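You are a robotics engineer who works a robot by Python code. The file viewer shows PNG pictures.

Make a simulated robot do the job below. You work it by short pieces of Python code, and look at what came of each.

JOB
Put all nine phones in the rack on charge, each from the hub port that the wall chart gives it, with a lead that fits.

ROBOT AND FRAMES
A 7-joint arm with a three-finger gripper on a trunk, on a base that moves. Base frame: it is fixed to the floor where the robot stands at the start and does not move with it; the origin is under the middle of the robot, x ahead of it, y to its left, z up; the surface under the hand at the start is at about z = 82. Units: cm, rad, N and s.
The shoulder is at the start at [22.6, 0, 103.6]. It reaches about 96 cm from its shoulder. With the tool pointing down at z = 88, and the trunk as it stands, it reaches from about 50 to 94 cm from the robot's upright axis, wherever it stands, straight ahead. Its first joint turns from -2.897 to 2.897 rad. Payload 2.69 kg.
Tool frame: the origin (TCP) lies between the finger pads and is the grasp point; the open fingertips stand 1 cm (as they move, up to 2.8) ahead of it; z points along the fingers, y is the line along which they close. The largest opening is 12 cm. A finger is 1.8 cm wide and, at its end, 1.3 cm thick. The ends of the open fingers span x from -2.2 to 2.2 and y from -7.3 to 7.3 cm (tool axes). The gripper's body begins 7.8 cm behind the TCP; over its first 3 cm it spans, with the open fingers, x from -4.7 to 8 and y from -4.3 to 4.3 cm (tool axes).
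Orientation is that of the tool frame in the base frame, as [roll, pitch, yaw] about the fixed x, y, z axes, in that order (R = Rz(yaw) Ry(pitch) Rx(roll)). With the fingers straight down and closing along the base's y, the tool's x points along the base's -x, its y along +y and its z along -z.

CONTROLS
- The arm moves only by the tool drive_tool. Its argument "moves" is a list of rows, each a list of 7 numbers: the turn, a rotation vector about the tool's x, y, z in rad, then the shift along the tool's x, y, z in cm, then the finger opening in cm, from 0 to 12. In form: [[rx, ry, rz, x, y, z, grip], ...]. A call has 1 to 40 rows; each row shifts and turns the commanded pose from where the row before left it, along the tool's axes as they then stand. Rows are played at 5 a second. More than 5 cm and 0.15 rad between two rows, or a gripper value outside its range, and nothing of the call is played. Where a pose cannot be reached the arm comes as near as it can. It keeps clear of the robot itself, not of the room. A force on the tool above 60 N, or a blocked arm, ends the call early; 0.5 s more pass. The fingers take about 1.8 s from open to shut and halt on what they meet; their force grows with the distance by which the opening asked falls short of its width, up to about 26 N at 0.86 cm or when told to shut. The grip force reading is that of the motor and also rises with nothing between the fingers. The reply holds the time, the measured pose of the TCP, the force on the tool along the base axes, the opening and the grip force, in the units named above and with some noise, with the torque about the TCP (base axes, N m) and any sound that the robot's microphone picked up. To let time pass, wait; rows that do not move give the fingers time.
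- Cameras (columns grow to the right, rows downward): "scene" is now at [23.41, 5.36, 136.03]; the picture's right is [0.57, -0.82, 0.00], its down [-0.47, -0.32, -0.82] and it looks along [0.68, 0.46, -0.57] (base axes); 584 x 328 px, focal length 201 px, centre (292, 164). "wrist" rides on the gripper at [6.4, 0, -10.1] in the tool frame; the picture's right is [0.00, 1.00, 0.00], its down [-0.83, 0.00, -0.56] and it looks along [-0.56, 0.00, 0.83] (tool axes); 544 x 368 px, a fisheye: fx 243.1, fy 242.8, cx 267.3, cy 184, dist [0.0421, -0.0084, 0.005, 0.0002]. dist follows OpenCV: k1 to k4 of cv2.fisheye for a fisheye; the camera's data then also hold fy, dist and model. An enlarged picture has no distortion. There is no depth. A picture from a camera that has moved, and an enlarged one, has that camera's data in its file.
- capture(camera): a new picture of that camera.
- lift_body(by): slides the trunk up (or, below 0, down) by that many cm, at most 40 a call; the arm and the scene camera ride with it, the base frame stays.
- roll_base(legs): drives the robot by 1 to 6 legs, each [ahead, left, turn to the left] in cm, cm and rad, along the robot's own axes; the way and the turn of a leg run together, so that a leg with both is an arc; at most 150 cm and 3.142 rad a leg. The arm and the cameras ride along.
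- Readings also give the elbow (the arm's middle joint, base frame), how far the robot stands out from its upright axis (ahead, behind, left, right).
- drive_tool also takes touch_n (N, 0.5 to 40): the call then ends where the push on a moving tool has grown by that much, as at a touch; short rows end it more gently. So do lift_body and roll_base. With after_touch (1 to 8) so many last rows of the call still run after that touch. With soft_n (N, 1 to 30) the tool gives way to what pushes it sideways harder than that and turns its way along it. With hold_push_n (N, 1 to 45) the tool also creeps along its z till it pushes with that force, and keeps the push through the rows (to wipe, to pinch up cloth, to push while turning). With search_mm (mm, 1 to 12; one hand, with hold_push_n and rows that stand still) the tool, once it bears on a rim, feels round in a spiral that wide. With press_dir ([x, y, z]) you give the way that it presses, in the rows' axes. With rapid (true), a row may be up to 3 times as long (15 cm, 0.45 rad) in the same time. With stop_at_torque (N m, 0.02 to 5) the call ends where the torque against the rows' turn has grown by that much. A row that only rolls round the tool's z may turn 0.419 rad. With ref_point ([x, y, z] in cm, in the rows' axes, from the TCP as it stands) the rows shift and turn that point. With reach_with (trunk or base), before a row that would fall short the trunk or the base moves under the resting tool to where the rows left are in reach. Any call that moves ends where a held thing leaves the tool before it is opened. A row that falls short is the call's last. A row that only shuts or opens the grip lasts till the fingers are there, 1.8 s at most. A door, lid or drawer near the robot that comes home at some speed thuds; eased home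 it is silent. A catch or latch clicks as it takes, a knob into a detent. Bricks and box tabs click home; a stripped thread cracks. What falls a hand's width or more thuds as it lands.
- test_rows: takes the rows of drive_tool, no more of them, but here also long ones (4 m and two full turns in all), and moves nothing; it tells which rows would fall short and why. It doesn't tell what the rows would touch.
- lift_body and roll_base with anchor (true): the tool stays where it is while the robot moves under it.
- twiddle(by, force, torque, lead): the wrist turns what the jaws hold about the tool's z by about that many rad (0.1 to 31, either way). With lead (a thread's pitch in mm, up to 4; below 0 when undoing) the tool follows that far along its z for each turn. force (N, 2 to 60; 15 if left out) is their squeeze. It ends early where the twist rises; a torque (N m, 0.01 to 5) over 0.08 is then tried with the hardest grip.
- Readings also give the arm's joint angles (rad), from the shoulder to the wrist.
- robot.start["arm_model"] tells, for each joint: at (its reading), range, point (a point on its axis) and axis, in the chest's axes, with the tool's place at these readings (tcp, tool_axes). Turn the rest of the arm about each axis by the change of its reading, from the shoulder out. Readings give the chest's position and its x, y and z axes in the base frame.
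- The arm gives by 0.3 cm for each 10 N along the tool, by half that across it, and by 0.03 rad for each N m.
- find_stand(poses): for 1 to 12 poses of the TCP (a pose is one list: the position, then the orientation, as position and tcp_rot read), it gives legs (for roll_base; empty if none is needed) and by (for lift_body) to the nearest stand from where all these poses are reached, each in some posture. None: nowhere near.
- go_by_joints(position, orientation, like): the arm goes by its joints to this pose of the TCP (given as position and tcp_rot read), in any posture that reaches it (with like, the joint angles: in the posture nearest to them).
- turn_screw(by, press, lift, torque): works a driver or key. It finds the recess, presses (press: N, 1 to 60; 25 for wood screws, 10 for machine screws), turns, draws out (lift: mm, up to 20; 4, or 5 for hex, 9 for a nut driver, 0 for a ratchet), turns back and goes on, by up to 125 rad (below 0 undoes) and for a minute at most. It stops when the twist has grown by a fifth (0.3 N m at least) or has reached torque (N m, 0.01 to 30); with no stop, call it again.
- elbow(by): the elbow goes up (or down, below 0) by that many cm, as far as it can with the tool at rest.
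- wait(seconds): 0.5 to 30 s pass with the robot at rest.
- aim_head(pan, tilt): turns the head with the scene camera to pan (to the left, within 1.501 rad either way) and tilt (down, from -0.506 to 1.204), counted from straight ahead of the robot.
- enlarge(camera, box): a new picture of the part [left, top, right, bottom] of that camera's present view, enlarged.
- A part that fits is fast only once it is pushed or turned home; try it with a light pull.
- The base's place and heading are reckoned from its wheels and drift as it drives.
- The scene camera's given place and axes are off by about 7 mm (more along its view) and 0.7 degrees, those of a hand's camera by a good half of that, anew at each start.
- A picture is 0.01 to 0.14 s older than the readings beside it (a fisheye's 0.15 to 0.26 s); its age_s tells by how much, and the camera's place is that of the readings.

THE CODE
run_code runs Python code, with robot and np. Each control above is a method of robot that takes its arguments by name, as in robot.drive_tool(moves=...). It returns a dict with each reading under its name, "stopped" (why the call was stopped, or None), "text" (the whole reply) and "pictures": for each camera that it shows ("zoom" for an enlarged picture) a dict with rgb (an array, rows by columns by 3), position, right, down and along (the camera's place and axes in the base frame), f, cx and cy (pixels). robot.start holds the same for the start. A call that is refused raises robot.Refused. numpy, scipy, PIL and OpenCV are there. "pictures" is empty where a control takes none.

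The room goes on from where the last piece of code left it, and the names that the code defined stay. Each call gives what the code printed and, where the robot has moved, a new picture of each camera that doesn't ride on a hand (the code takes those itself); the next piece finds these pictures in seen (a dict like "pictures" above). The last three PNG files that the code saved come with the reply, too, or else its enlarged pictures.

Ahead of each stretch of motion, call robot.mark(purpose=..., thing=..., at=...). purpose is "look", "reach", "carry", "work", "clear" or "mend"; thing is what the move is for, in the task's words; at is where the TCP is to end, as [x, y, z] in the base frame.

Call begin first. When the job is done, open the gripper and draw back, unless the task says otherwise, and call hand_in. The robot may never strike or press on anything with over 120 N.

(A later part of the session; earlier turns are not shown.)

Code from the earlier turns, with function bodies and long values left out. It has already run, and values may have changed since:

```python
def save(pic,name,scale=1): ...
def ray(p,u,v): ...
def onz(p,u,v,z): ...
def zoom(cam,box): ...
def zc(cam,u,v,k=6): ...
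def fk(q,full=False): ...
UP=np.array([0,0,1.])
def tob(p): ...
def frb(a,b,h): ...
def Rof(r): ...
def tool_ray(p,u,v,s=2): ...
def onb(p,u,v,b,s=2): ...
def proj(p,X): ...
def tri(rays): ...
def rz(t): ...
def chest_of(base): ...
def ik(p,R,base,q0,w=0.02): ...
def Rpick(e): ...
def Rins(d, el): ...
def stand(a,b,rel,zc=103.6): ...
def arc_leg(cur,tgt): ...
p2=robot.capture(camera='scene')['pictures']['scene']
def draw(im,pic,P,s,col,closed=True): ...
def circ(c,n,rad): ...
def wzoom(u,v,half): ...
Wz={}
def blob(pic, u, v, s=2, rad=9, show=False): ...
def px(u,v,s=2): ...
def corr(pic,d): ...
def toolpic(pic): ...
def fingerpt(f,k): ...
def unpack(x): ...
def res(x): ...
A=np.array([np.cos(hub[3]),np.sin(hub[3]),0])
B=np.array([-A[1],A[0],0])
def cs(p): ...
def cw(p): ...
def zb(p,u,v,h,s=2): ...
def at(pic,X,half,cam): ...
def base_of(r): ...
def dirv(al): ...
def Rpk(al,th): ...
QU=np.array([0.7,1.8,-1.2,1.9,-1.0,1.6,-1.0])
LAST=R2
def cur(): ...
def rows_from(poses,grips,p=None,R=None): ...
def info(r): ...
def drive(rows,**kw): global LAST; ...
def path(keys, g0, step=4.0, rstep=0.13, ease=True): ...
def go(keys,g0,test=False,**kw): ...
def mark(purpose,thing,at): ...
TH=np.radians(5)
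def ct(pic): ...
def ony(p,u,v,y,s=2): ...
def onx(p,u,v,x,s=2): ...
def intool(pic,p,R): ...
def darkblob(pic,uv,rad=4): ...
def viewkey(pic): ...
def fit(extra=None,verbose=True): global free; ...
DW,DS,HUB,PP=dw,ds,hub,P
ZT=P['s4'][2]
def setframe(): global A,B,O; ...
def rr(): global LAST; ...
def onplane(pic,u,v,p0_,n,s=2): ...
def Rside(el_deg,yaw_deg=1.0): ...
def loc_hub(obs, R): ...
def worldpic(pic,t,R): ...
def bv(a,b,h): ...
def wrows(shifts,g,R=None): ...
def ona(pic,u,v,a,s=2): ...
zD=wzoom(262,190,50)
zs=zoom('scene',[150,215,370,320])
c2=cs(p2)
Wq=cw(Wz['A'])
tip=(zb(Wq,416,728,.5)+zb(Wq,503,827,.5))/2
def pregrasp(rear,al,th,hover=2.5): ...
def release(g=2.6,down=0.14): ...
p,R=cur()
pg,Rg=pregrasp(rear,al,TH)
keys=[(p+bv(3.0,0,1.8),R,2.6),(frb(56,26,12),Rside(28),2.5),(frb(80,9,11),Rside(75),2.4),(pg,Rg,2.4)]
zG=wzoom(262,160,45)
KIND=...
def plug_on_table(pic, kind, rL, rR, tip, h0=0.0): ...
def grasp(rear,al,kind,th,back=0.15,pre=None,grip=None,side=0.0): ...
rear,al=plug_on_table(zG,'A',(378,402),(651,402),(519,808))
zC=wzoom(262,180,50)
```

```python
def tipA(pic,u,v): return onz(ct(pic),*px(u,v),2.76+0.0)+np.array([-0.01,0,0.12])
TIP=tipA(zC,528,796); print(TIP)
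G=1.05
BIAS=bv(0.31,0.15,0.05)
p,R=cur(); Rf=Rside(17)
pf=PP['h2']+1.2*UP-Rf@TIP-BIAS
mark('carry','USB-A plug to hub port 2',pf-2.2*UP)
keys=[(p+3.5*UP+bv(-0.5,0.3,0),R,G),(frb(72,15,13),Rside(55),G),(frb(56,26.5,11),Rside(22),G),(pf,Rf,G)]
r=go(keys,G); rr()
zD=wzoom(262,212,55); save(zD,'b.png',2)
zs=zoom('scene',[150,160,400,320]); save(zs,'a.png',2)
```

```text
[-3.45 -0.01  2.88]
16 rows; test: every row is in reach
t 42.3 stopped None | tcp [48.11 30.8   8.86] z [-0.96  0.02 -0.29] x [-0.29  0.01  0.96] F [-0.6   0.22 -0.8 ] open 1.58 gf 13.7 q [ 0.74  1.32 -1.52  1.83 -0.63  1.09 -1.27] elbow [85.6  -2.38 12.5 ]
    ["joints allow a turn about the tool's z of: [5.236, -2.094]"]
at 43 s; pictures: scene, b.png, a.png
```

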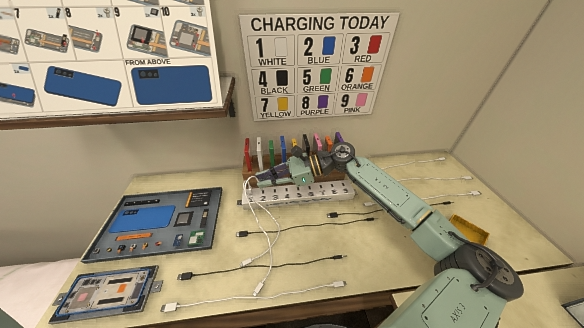

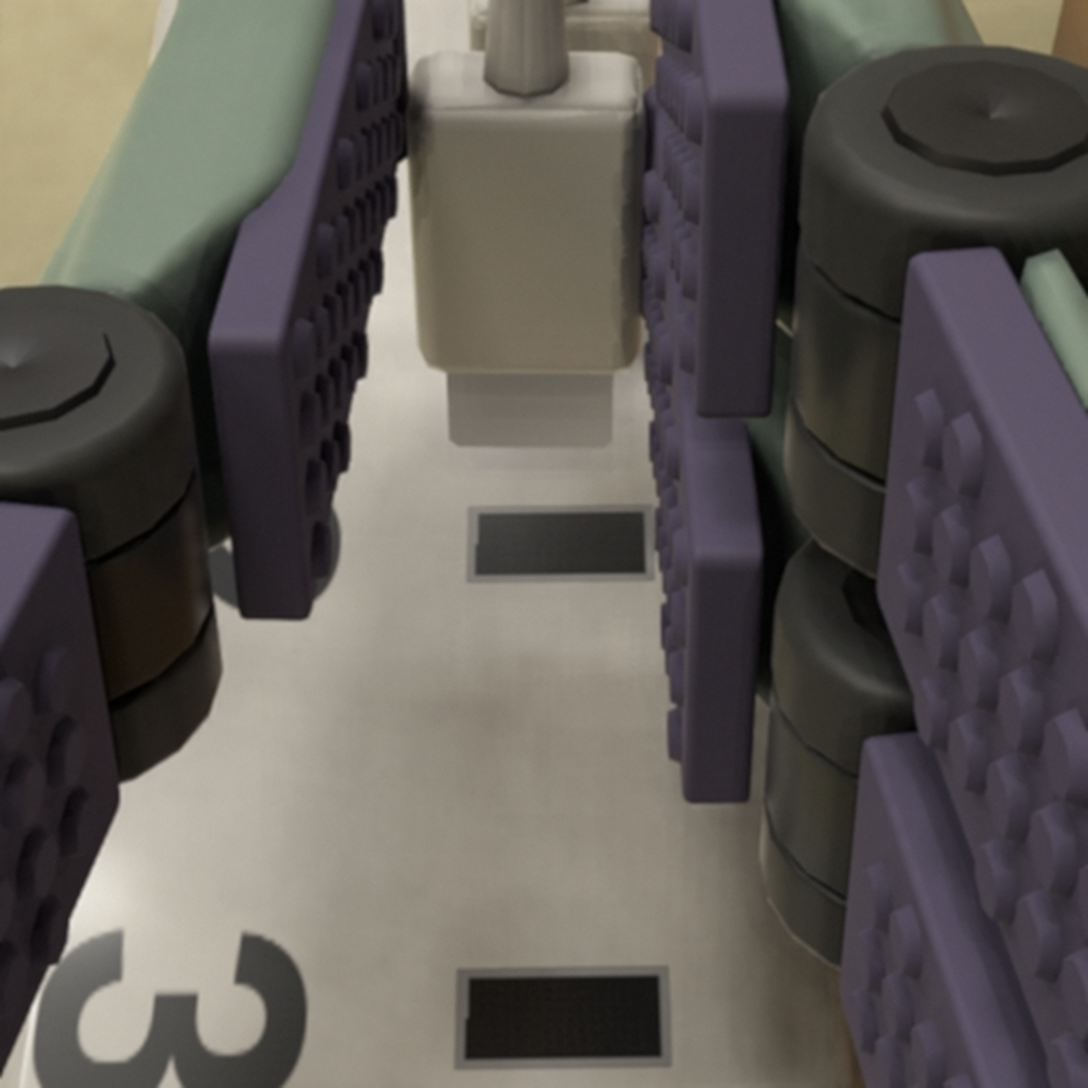

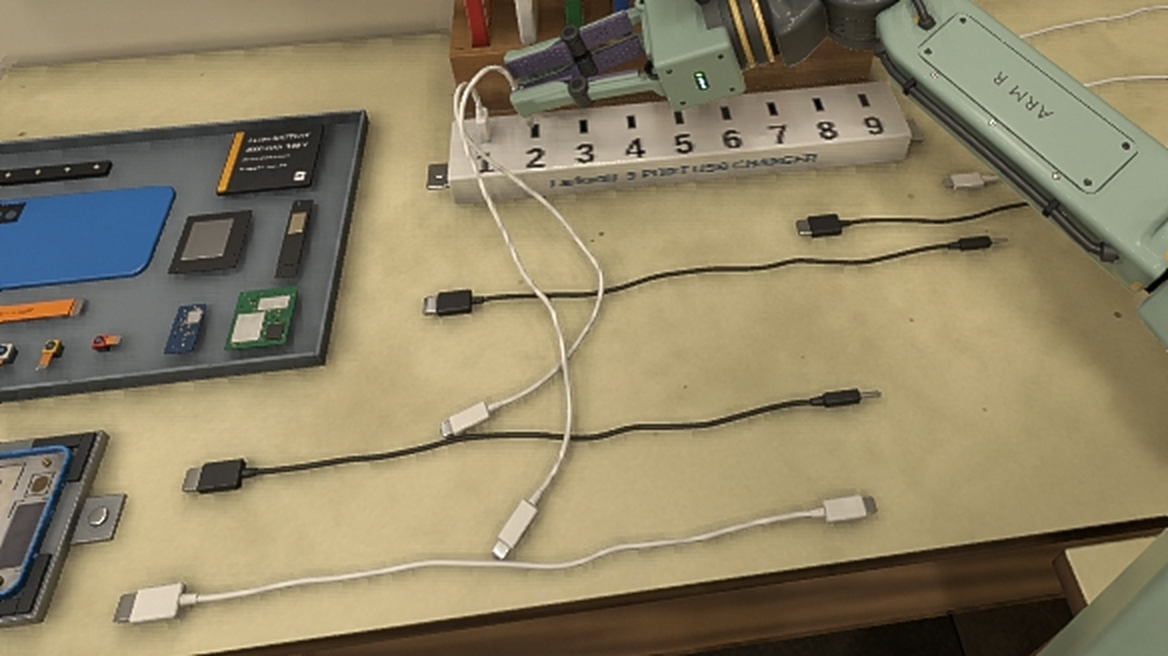

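```python
def mid(*c): return np.mean([px(*x) for x in c],axis=0)
def aim(pic,obs,tipuv,port):
    global TIP
    p,R=cur(); t,e=loc_hub(obs,R); TIP=tipA(pic,*tipuv)
    tip=tob(t+R@TIP); d=tob(PP[port])-tip
    print('tool by ports',tob(t),'reading',tob(p),'res',e,'TIP',TIP,'tip at',tip,'to go',d); return d
d=aim(zD,[(zD,mid((478,513),(644,511),(645,573),(475,574)),'h2'),(zD,mid((469,976),(658,974),(660,1057),(466,1059)),'h3')],(531,446),'h2')
mark('work','push the USB-A plug into hub port 2',cur()[0]+bv(*d)+bv(0.6,0,-1))
r=drive(wrows([(d[0]+0.06,d[1],d[2]*0.5),(0,0,d[2]*0.5+0.2)]+[(0.015,0,-0.1)]*6,G),touch_n=2.5); rr()
zD=wzoom(262,190,50); save(zD,'b.png',2)
```

```text
tool by ports [48.46 30.78  9.06] reading [48.14 30.78  8.86] res [-0.5   0.01  0.44 -0.  ] TIP [-3.44 -0.01  2.88] tip at [46.71 30.81  4.93] to go [-0.04  0.19 -1.52]
t 44.5 stopped stopped in row 5: the force on the tool changed by as much as was asked; the commanded pose now lies on the row's line, as far along as the tool got | tcp [48.26 31.02  7.37] z [-0.96  0.02 -0.28] x [-0.28  0.01  0.96] F [-0.55 -1.03 -1.  ] open 1.58 gf 14.4 q [ 0.74  1.29 -1.54  1.82 -0.65  1.1  -1.3 ] elbow [85.27 -2.72 11.59]
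    ["joints allow a turn about the tool's z of: [5.236, -1.92]", "stopped in row 5: the force on the tool changed by as much as was asked; the commanded pose now lies on the row's line, as far along as the tool got"]
at 45 s; pictures: scene, b.png
```

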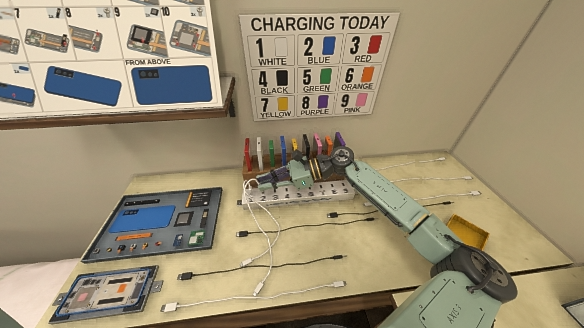

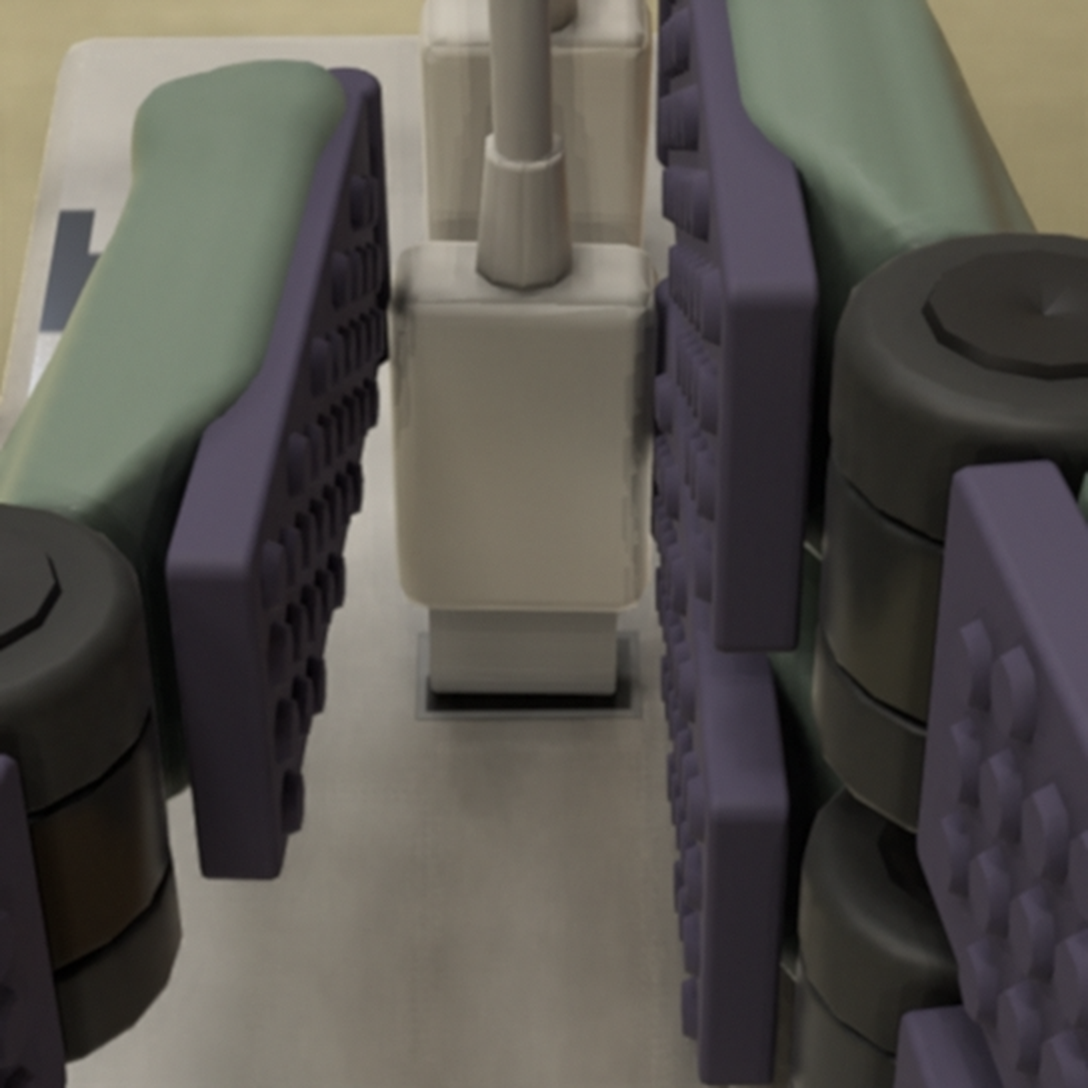

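```python
def seat(da,db,down,g0,g1,touch=20):
    rows=wrows([(da*0.2,db,-0.1),(da*0.27,0,-0.08),(da*0.27,0,-0.04),(da*0.26,0,-0.03)],g0)+wrows([(0,0,-0.05)]+[(0,0,-(down-0.3)/6)]*6+[(0,0,0)]*2,g1)
    r=drive(rows,touch_n=touch)
    z=wzoom(262,190,50); save(z,'b.png',2); return z
zD=seat(0.67,0.03,1.35,G,0.6)
```

```text
t 47.9 stopped None | tcp [49.07 31.08  6.64] z [-0.96  0.02 -0.27] x [-0.27  0.    0.96] F [ 0.46 -0.77 13.2 ] open 1.65 gf 26.1 q [ 0.76  1.27 -1.54  1.8  -0.65  1.12 -1.32] elbow [84.9  -2.82 10.88]
    ['mean force: [-0.89, 0.27, 13.32]', "joints allow a turn about the tool's z of: [5.411, -1.92]", 'heard: snap']
at 48 s; pictures: scene, b.png
```

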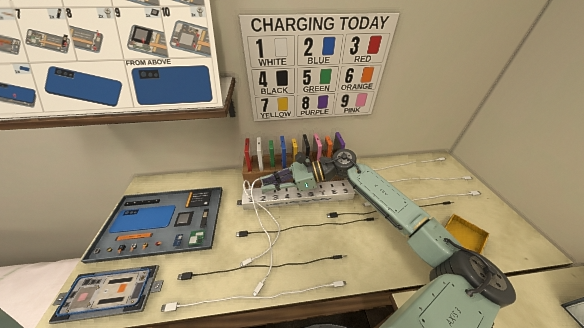

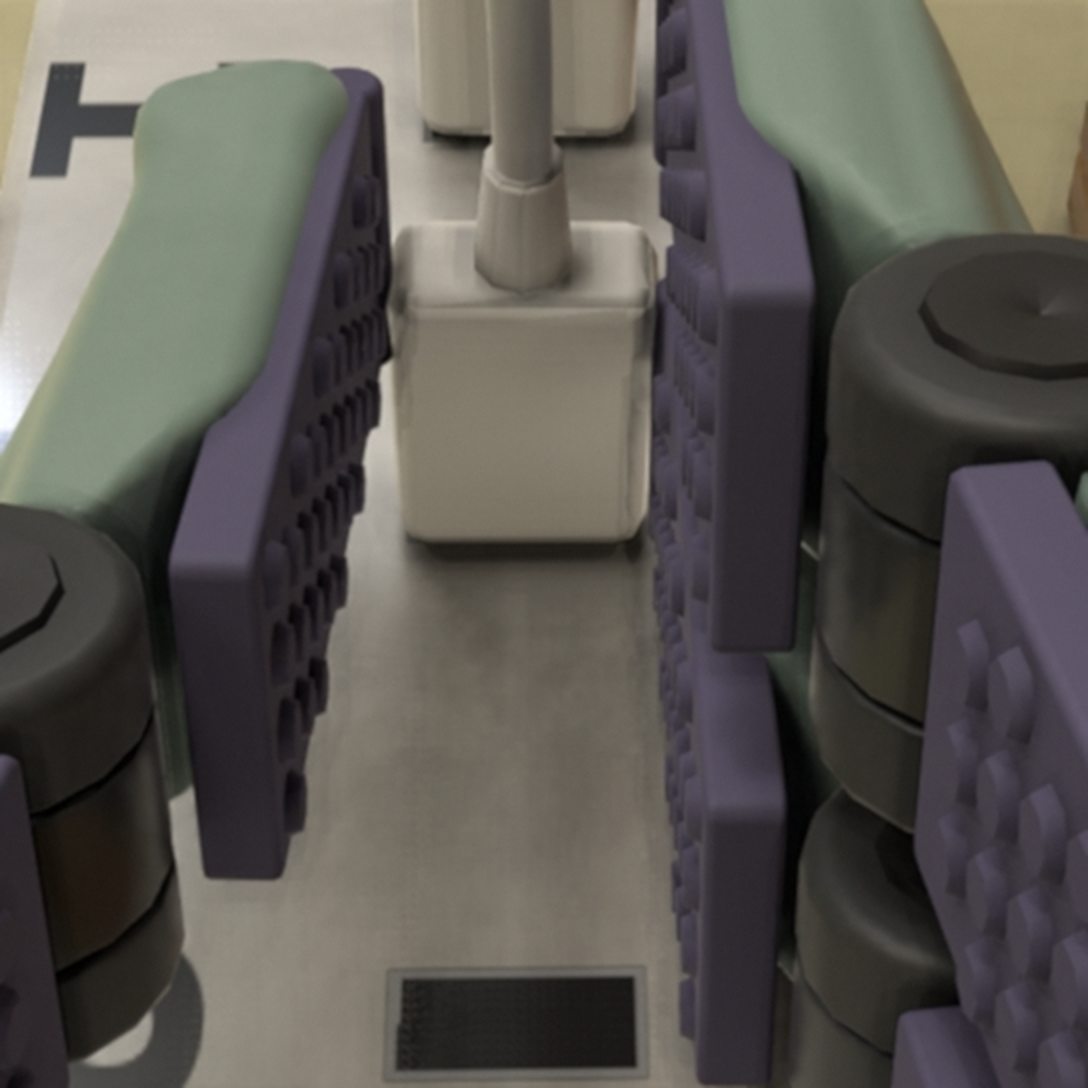

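```python
def pull(g,F=3.0):
    f=LAST['wrist_force'][2]; up=(f+F)*0.043
    r=drive(wrows([(0,0,up/2),(0,0,up/2),(0,0,0),(0,0,0),(0,0,0)],g)); return r
pull(0.6); release()
Sq=cs(zs); print(zb(Sq,185,600,.7),zb(Sq,116,608,.5))
rear=zb(Sq,184,601,.6); tip=zb(Sq,116,608,.5); al=np.arctan2(*(tip-rear)[1::-1]); print(np.degrees(al))
p,R=cur(); pg,Rg=pregrasp(rear,al,TH)
mark('reach','USB-A plug of a white lead, for hub port 3',pg-2.5*UP)
keys=[(p+bv(3.0,0,1.8),R,2.6),(frb(57,25,13),Rside(35),2.5),(frb(52,17,15),Rins(dirv(np.radians(215)),np.radians(80)),2.4),(frb(39,10,13),Rpk(np.radians(110),0),2.4),(pg,Rg,2.4)]
rows=go(keys,2.6,test=True,rstep=0.145)
```

```text
t 49.0 stopped None | tcp [48.95 31.08  6.67] z [-0.96  0.02 -0.29] x [-0.29  0.01  0.96] F [ 0.89  0.07 -3.8 ] open 1.62 gf 26.1 q [ 0.75  1.28 -1.54  1.8  -0.66  1.12 -1.31] elbow [85.4  -2.86 11.18]
    ['mean force: [-0.02, -1.18, -3.19]', "joints allow a turn about the tool's z of: [5.236, -1.92]"]
t 49.9 stopped None | tcp [48.94 31.09  6.64] z [-0.96  0.02 -0.29] x [-0.29  0.01  0.96] F [ 0.14  0.55 -0.1 ] open 2.64 gf 0.0 q [ 0.75  1.28 -1.54  1.8  -0.65  1.12 -1.32] elbow [85.31 -2.6  10.82]
    ["joints allow a turn about the tool's z of: [5.236, -1.92]"]
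[27.64  3.15  0.7 ] [24.06  3.29  0.5 ]
177.5956396914226
30 rows; test: every row is in reach
at 50 s; pictures: scene
```

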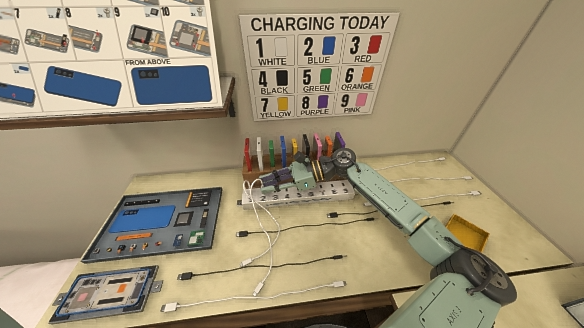

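```python
rear[0]=27.3; pg,Rg=pregrasp(rear,al,TH); keys[-1]=(pg,Rg,2.4)
r=go(keys,2.6,rstep=0.145); rr()
zG=wzoom(262,160,45); save(zG,'b.png',2)
zs=zoom('scene',[130,200,280,320]); save(zs,'a.png',2)
```

```text
30 rows; test: every row is in reach
t 56.4 stopped None | tcp [27.81  3.31  5.42] z [-0.09  0.   -1.  ] x [ 1.   -0.04 -0.09] F [-1.32 -0.33  0.1 ] open 2.41 gf 0.0 q [-0.19  1.69 -1.34  2.46 -1.37  1.55 -2.55] elbow [62.11 19.09 26.44]
    ["joints allow a turn about the tool's z of: [5.585, -0.524]"]
at 57 s; pictures: scene, b.png, a.png
```

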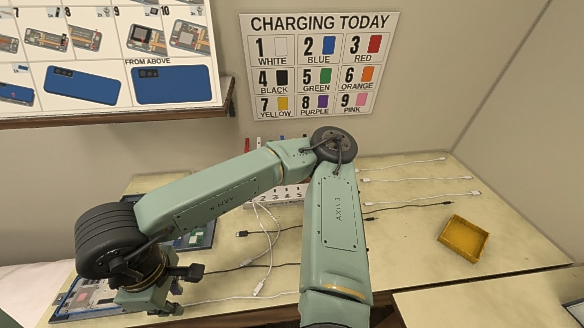

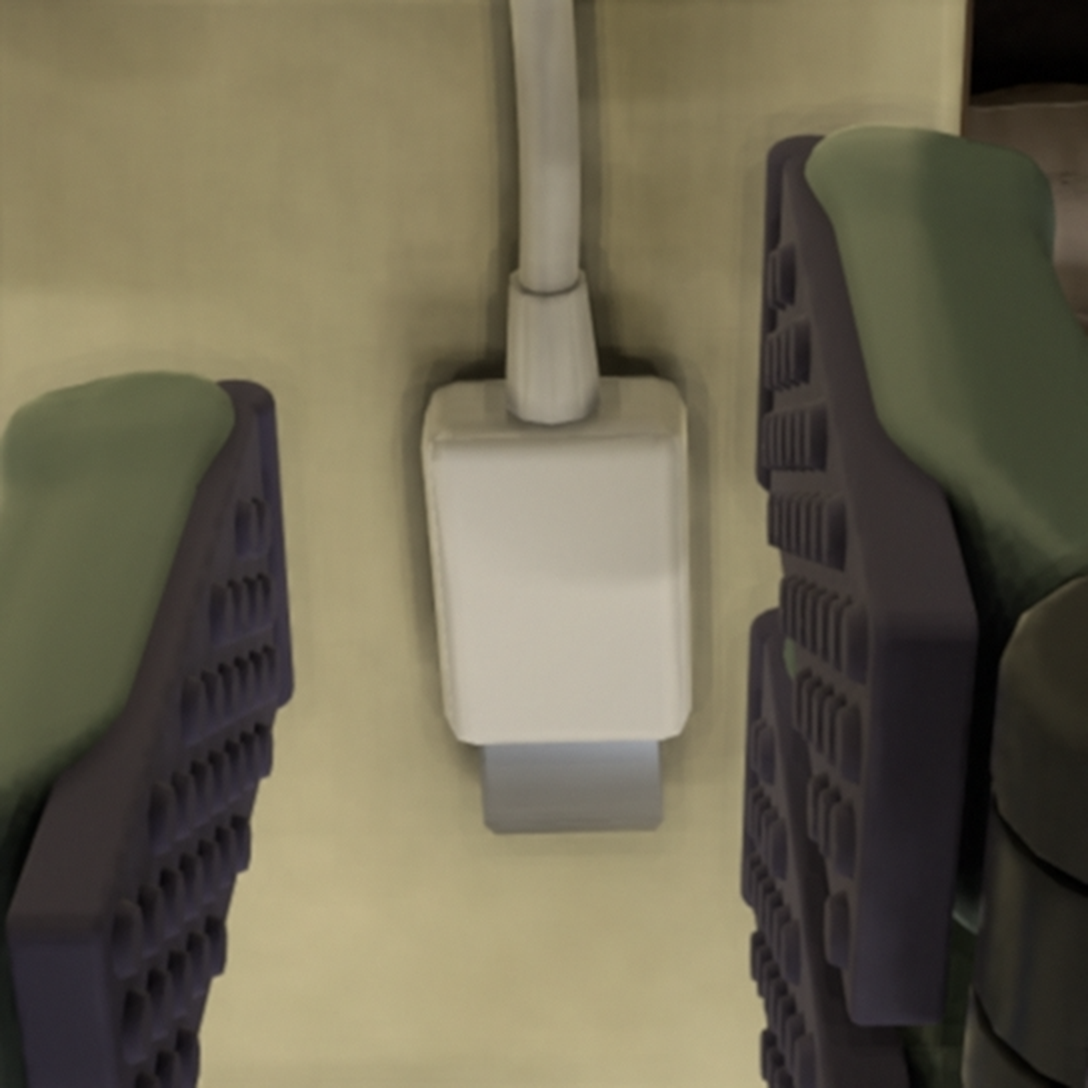

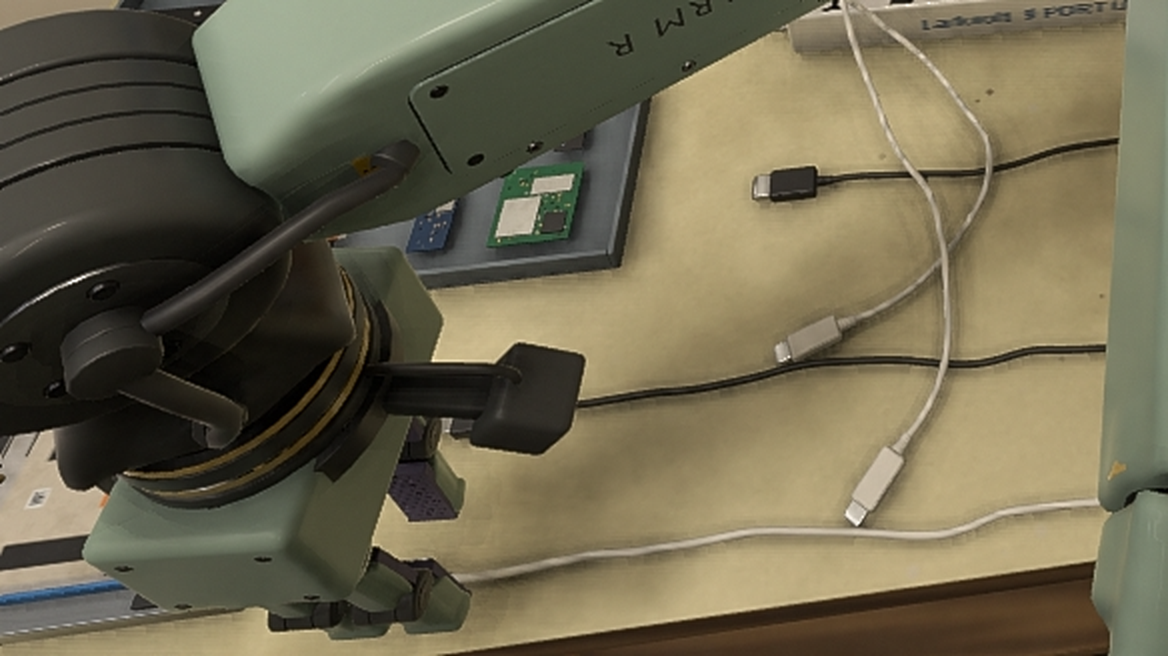

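```python
rear,al=plug_on_table(zG,'A',(422,446),(688,441),(574,831))
r=grasp(rear,al,'A',TH,back=0.15)
zC=wzoom(262,180,50); save(zC,'a.png',2)
```

```text
width 1.56 length 3.15 rear [27.06  3.22  0.  ] azimuth 179.4 in tool [-0.27  0.14  5.49]
t 60.9 stopped None | tcp [27.44  3.02  2.89] z [-0.08  0.   -1.  ] x [ 1.   -0.01 -0.08] F [ 0.19 -0.7   0.2 ] open 1.58 gf 14.1 q [-0.21  1.66 -1.42  2.47 -1.44  1.52 -2.56] elbow [62.06 19.49 25.13]
    ['mean force: [0.15, 0.18, 0.52]', "joints allow a turn about the tool's z of: [5.585, -0.349]", 'a touch in row 9; it went on from row 12']
at 61 s; pictures: scene, a.png
```

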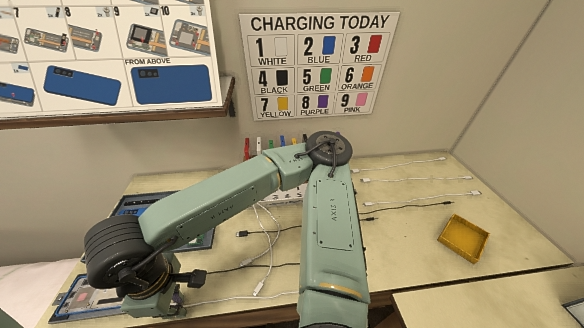

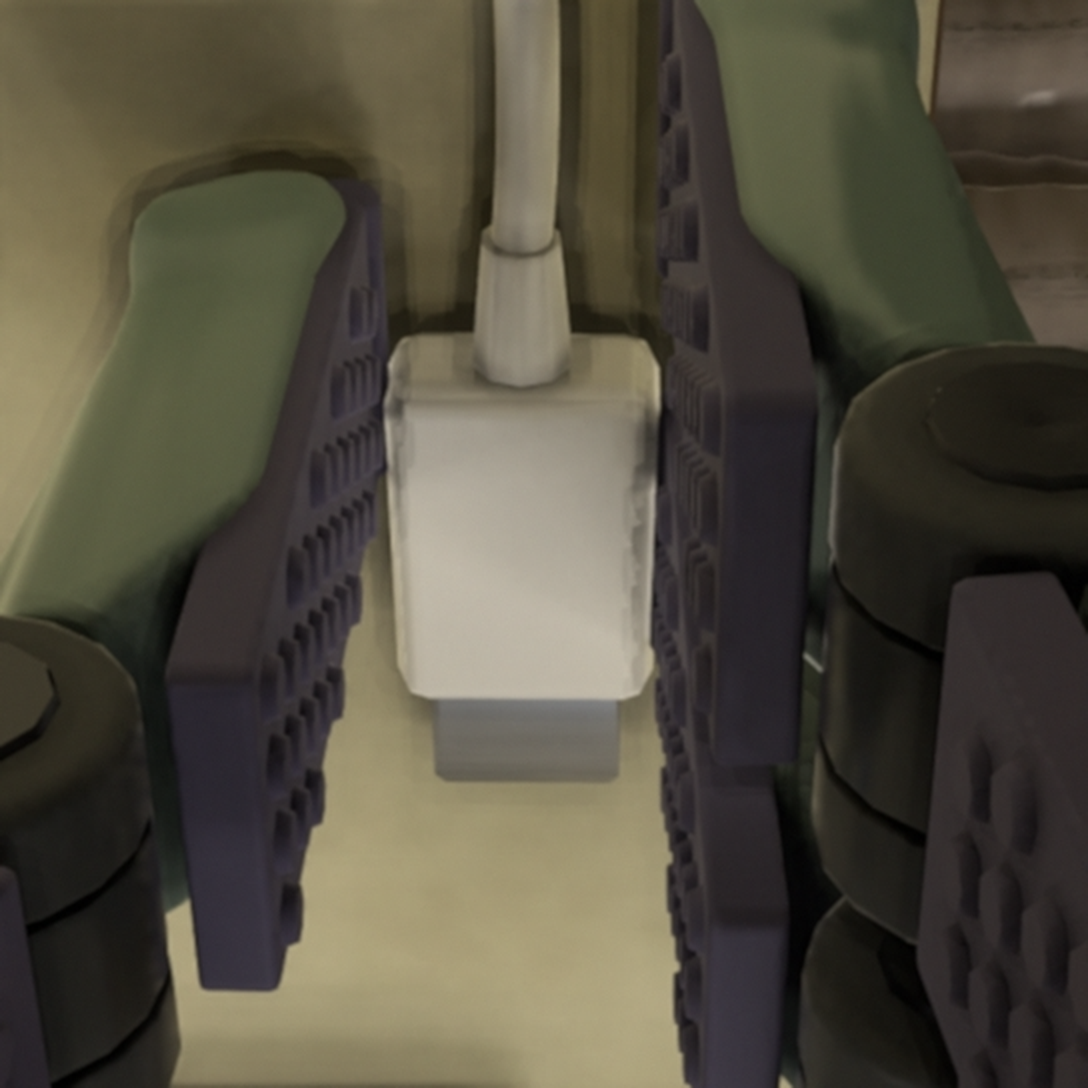

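```python
TIP=tipA(zC,527,780); print(TIP)
BIAS=bv(0.2,0.0,0.2)
p,R=cur(); Rf=Rside(17)
pf=PP['h3']+1.2*UP-Rf@TIP-BIAS
mark('carry','USB-A plug to hub port 3',pf-2.2*UP)
keys=[(p+4*UP+bv(0.5,0.5,0),R,G),(frb(37,12,19),Rpk(np.radians(110),0),G),(frb(51,20,21),Rins(dirv(np.radians(212)),np.radians(72)),G),(frb(56.5,28,13.5),Rside(26),G),(pf,Rf,G)]
r=go(keys,G,rstep=0.145); rr()
zD=wzoom(262,212,55); save(zD,'b.png',2)
zs=zoom('scene',[150,160,400,320]); save(zs,'a.png',2)
```

```text
[-3.32 -0.01  2.88]
30 rows; test: every row is in reach
t 67.9 stopped None | tcp [52.04 30.91  8.38] z [-0.96  0.02 -0.29] x [-0.29  0.01  0.96] F [-0.07 -0.27 -0.3 ] open 1.58 gf 14.6 q [ 0.78  1.24 -1.46  1.77 -0.69  1.23 -1.27] elbow [85.4  -3.76 10.18]
    ["joints allow a turn about the tool's z of: [5.236, -1.92]"]
at 68 s; pictures: scene, b.png, a.png
```

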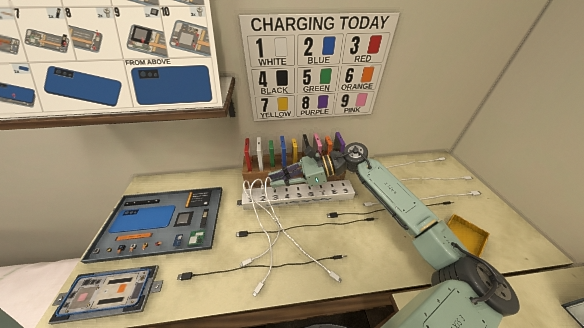

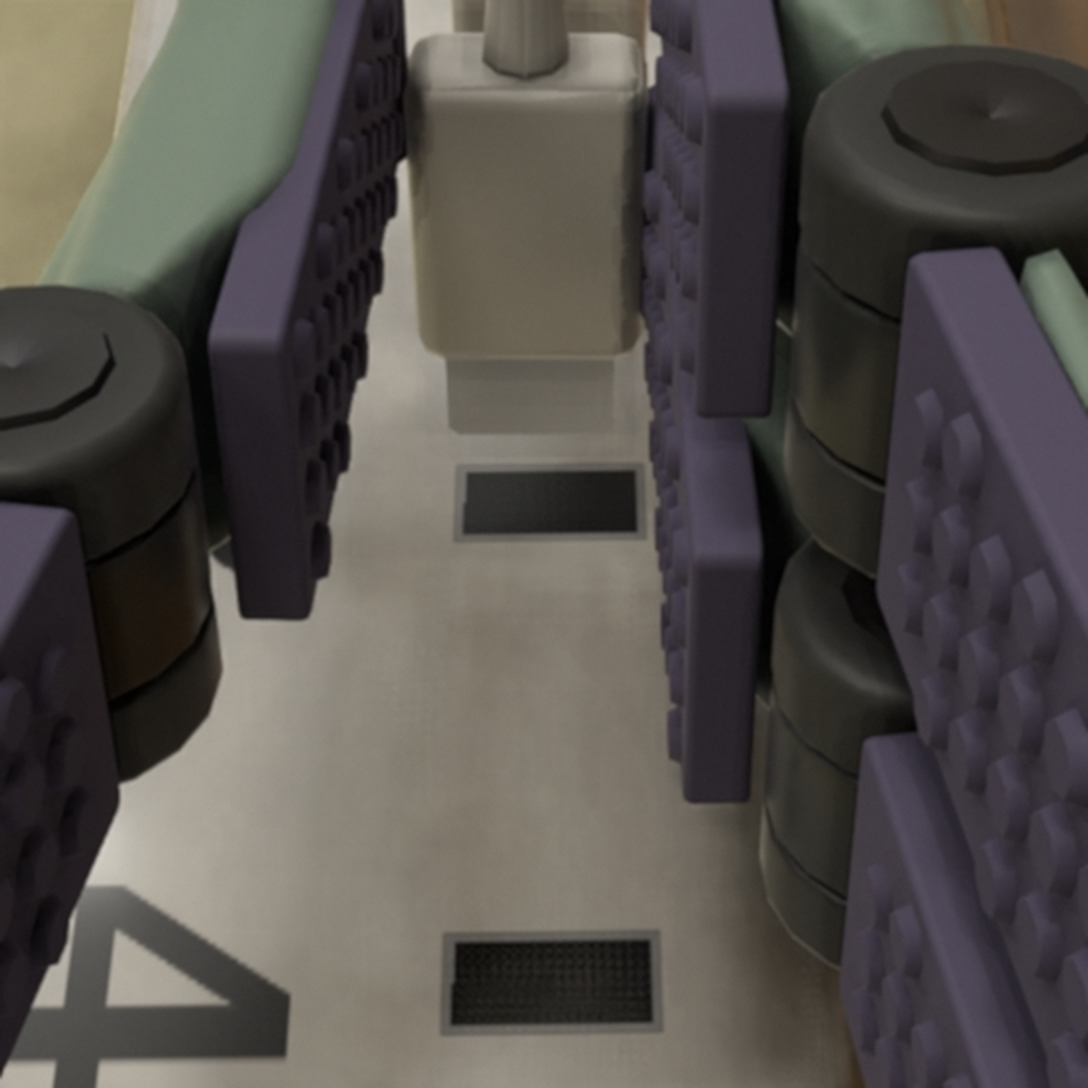

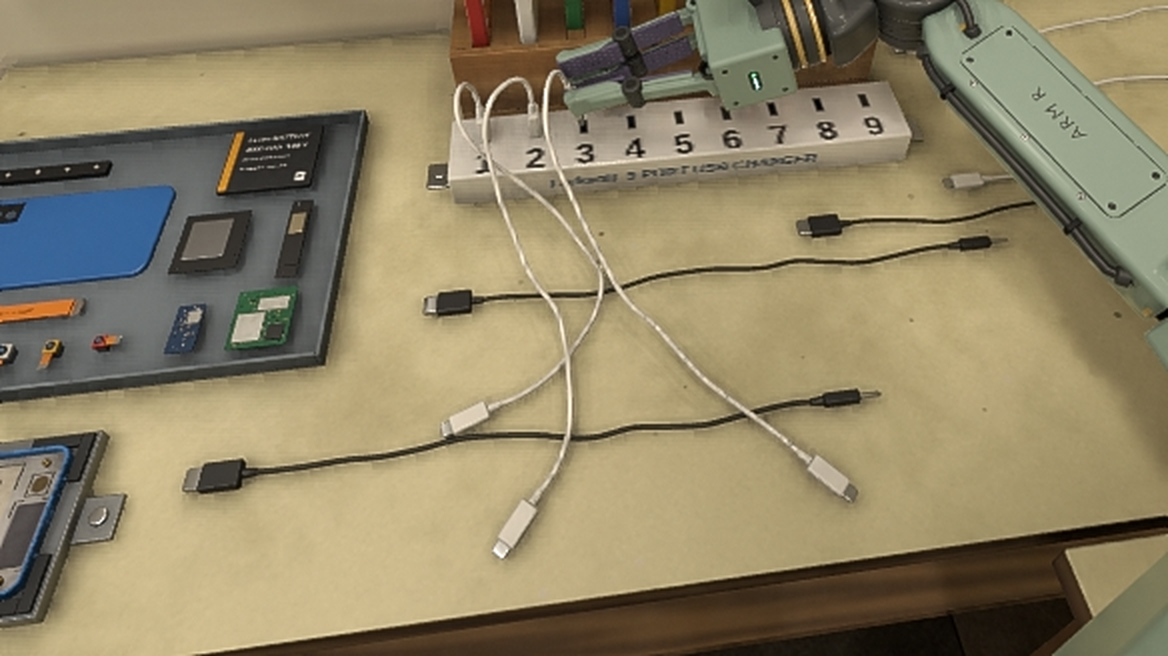

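```python
d=aim(zD,[(zD,mid((465,471),(636,470),(637,532),(463,533)),'h3'),(zD,mid((456,941),(650,939),(652,1023),(452,1025)),'h4')],(531,433),'h3')
def enter(d,g,extra=0.1,n=6):
    r=drive(wrows([(d[0]+extra,d[1],d[2]*0.5),(0,0,d[2]*0.5+0.2)]+[(0.015,0,-0.1)]*n,g),touch_n=2.5); rr()
    z=wzoom(262,190,50); save(z,'b.png',2); return z
mark('work','push the USB-A plug into hub port 3',cur()[0]+bv(*d)+bv(0.6,0,-1))
zD=enter(d,G)
```

```text
tool by ports [52.26 30.85  8.5 ] reading [52.02 30.94  8.39] res [-0.15  0.    0.13 -0.  ] TIP [-3.32 -0.01  2.88] tip at [50.47 30.88  4.48] to go [-0.02  0.12 -1.07]
t 70.0 stopped stopped in row 5: the force on the tool changed by as much as was asked; the commanded pose now lies on the row's line, as far along as the tool got | tcp [52.1  30.98  7.33] z [-0.96  0.02 -0.29] x [-0.29  0.01  0.96] F [-1.29  0.39 -0.8 ] open 1.58 gf 13.9 q [ 0.78  1.23 -1.47  1.76 -0.7   1.23 -1.28] elbow [85.13 -3.68  9.4 ]
    ["joints allow a turn about the tool's z of: [5.236, -1.92]", "stopped in row 5: the force on the tool changed by as much as was asked; the commanded pose now lies on the row's line, as far along as the tool got"]
at 70 s; pictures: scene, b.png
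```

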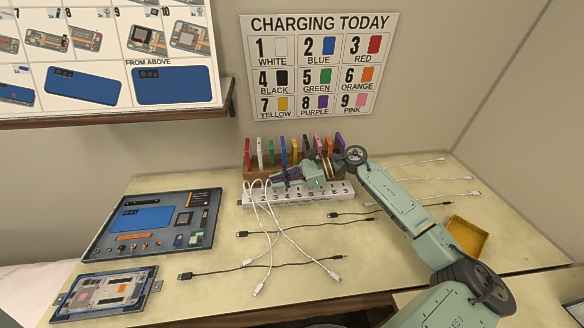

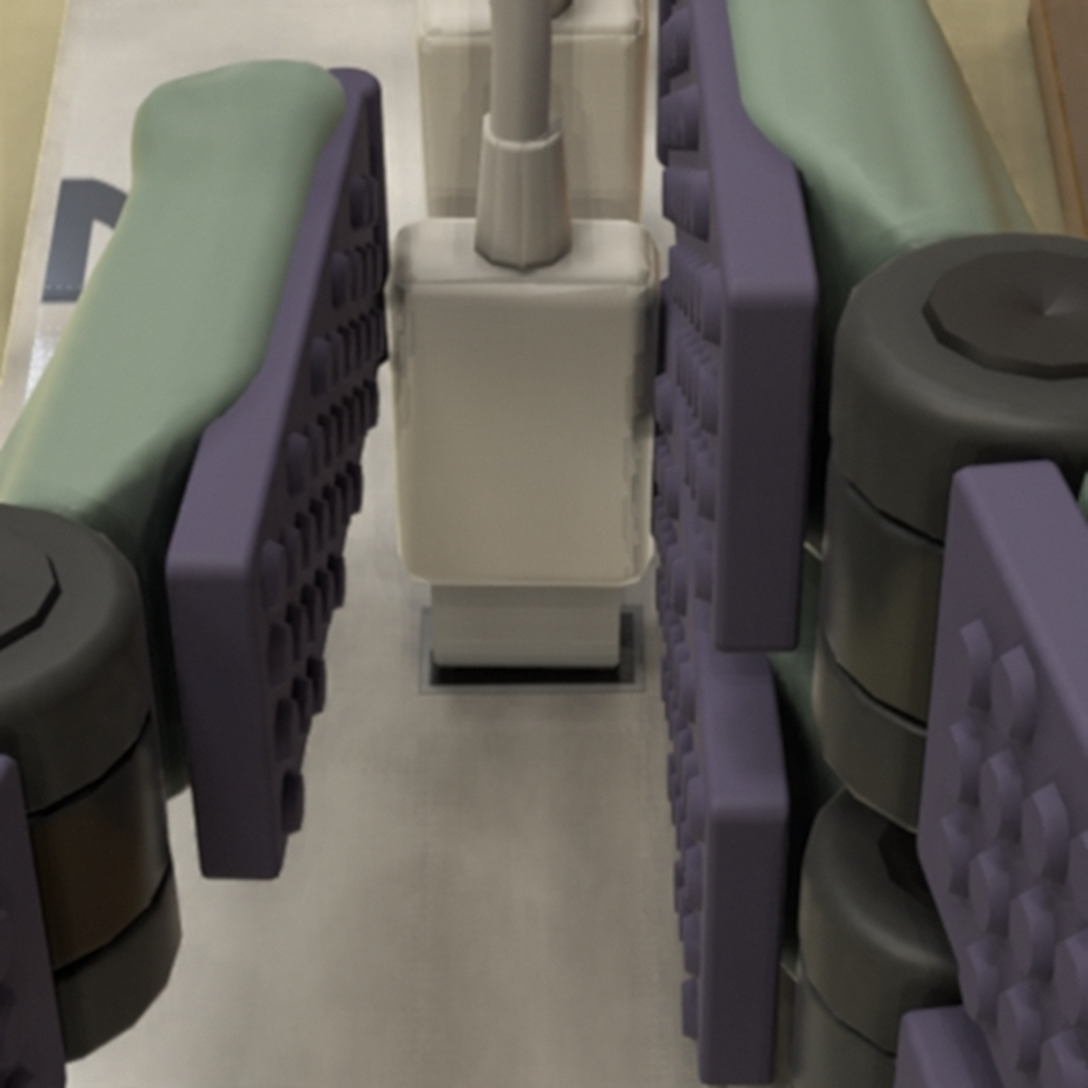

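```python
zD=seat(0.67,0.02,1.3,G,0.6)
```

```text
t 73.3 stopped None | tcp [52.84 31.02  6.5 ] z [-0.96  0.02 -0.28] x [-0.28  0.    0.96] F [-2.14 -0.12 11.  ] open 1.58 gf 26.0 q [ 0.79  1.21 -1.47  1.74 -0.7   1.25 -1.31] elbow [85.29 -3.88  8.96]
    ['mean force: [-0.53, 0.76, 11.38]', "joints allow a turn about the tool's z of: [5.411, -1.92]", 'heard: snap']
at 73 s; pictures: scene, b.png
```

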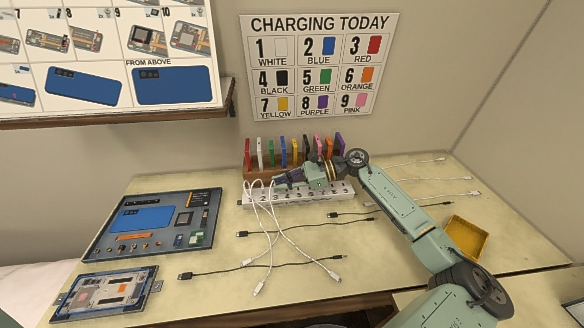

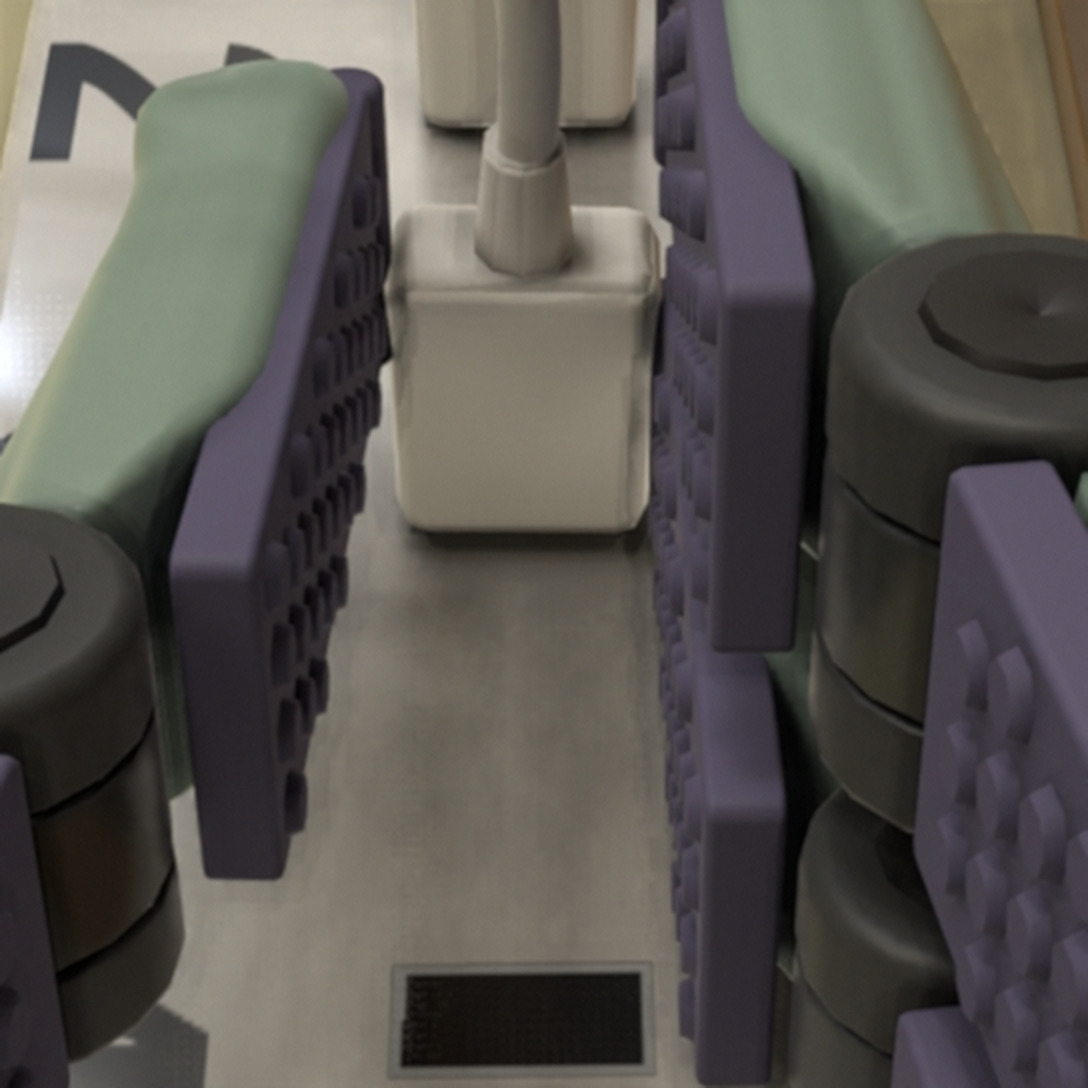

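```python
pull(0.6); release()
zs=zoom('scene',[225,235,355,305]); save(zs,'a.png',2)
```

```text
t 74.4 stopped None | tcp [52.78 31.04  6.54] z [-0.95  0.02 -0.3 ] x [-0.3   0.    0.95] F [ 0.22  0.02 -3.2 ] open 1.58 gf 26.3 q [ 0.79  1.22 -1.47  1.75 -0.71  1.25 -1.3 ] elbow [85.31 -3.87  9.21]
    ['mean force: [-1.1, 0.79, -2.39]', "joints allow a turn about the tool's z of: [5.236, -1.92]"]
t 75.1 stopped None | tcp [52.93 31.06  6.53] z [-0.96  0.02 -0.29] x [-0.29  0.    0.96] F [-0.07  0.31  0.6 ] open 2.61 gf 0.1 q [ 0.79  1.21 -1.47  1.74 -0.7   1.25 -1.3 ] elbow [85.22 -4.19  9.11]
    ["joints allow a turn about the tool's z of: [5.411, -1.92]"]
at 75 s; pictures: scene, a.png
```

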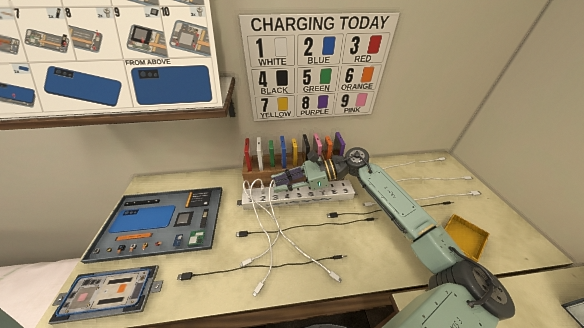

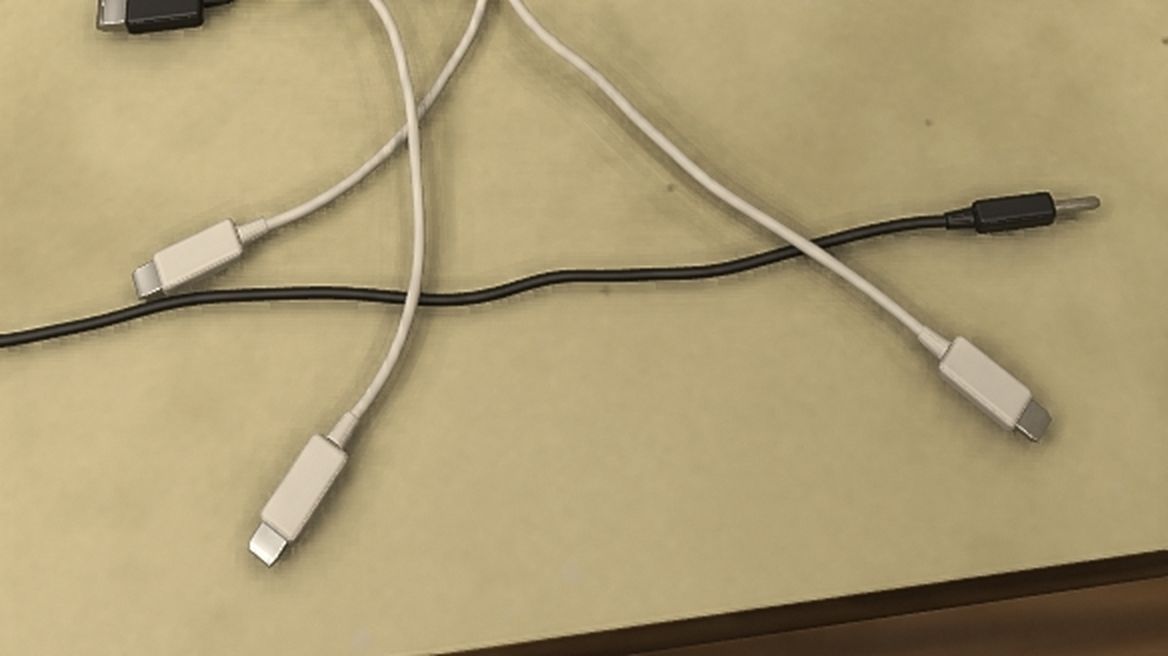

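```python
def plug_scene(pic,rear_uv,tip_uv,h=0.55):
    Sq=cs(pic); a=zb(Sq,*rear_uv,h); b=zb(Sq,*tip_uv,h-0.15); al=np.arctan2(*(b-a)[1::-1]); print('rear',a,'tip',b,'len %.2f az %.1f'%(np.linalg.norm((b-a)[:2]),np.degrees(al))); return a,al
L1=plug_scene(zs,(948,351),(1044,431)); L2=plug_scene(zs,(333,443),(259,558)); L3=plug_scene(zs,(237,235),(135,284))
BASE=base_of(LAST); bb=tob([BASE[0],BASE[1],ZT]); print(bb,BASE[2]-np.arctan2(B[1],B[0]))
def best_ik(p,R,base,q0=None):
    out=[]
    for q7 in (-2,0,2):
        q=QU.copy() if q0 is None else np.array(q0); q[6]=q7; q,e=ik(p,R,base,q,w=np.array([.01,.03,.03,.01,.01,.01,.001])); out.append((round(e,2),q))
    return min(out,key=lambda x:x[0])
def ins_pose(n,el=17,tip=np.array([-3.15,0,2.7])):
    R=Rside(el); return PP[n]-R@tip,R
for s in [(bb[0],bb[1]-5,-0.545),(bb[0],bb[1]-6.5,-0.545)]:
    print(s)
    for n,(rear,al) in dict(L1=L1,L2=L2,L3=L3).items(): print('  ',n,best_ik(*pregrasp(rear,al,np.radians(3),0),stand(*s)))
    for n in ['red','white','green','blue','h4']: print('  ',n,best_ik(*ins_pose(n),stand(*s)))
```

```text
rear [62.3   5.8   0.55] tip [64.31  3.63  0.4 ] len 2.96 az -47.3
rear [45.8   5.59  0.55] tip [43.92  3.24  0.4 ] len 3.01 az -128.8
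rear [43.17 11.28  0.55] tip [40.38 10.34  0.4 ] len 2.95 az -161.5
[ 41.28 -34.69   0.  ] -0.5454476010495992
(np.float64(41.281689584389035), np.float64(-39.694547127890516), -0.545)
   L1 (np.float64(0.0), array([ 1.03,  1.73, -1.44,  2.51, -1.37,  1.57,  0.2 ]))
   L2 (np.float64(0.0), array([ 0.52,  1.73, -1.44,  2.53, -1.33,  1.48,  2.15]))
   L3 (np.float64(0.0), array([ 0.4 ,  1.7 , -1.47,  2.37, -1.38,  1.5 ,  2.68]))
   red (np.float64(0.0), array([ 0.3 ,  1.5 , -1.34,  1.26, -0.53,  1.24, -1.24]))
   white (np.float64(0.0), array([ 0.33,  1.5 , -1.33,  1.21, -0.52,  1.32, -1.28]))
   green (np.float64(0.0), array([ 0.35,  1.5 , -1.33,  1.14, -0.51,  1.4 , -1.32]))
   blue (np.float64(0.0), array([ 0.36,  1.51, -1.31,  1.06, -0.51,  1.5 , -1.34]))
   h4 (np.float64(0.0), array([ 0.67,  1.36, -1.53,  1.5 , -0.53,  1.3 , -1.46]))
(np.float64(41.281689584389035), np.float64(-41.194547127890516), -0.545)
   L1 (np.float64(0.0), array([ 0.99,  1.72, -1.45,  2.47, -1.37,  1.57,  0.19]))
   L2 (np.float64(0.0), array([ 0.51,  1.72, -1.45,  2.49, -1.34,  1.49,  2.12]))
   L3 (np.float64(0.0), array([ 0.39,  1.7 , -1.47,  2.33, -1.39,  1.51,  2.64]))
   red (np.float64(0.0), array([ 0.25,  1.5 , -1.33,  1.18, -0.54,  1.28, -1.26]))
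   white (np.float64(0.0), array([ 0.28,  1.5 , -1.32,  1.13, -0.53,  1.36, -1.29]))
   green (np.float64(0.0), array([ 0.3 ,  1.5 , -1.31,  1.05, -0.52,  1.44, -1.33]))
   blue (np.float64(0.0), array([ 0.31,  1.51, -1.29,  0.96, -0.52,  1.54, -1.36]))
   h4 (np.float64(0.0), array([ 0.63,  1.35, -1.51,  1.44, -0.54,  1.32, -1.46]))
at 75 s; pictures: none, as the robot has not moved
```

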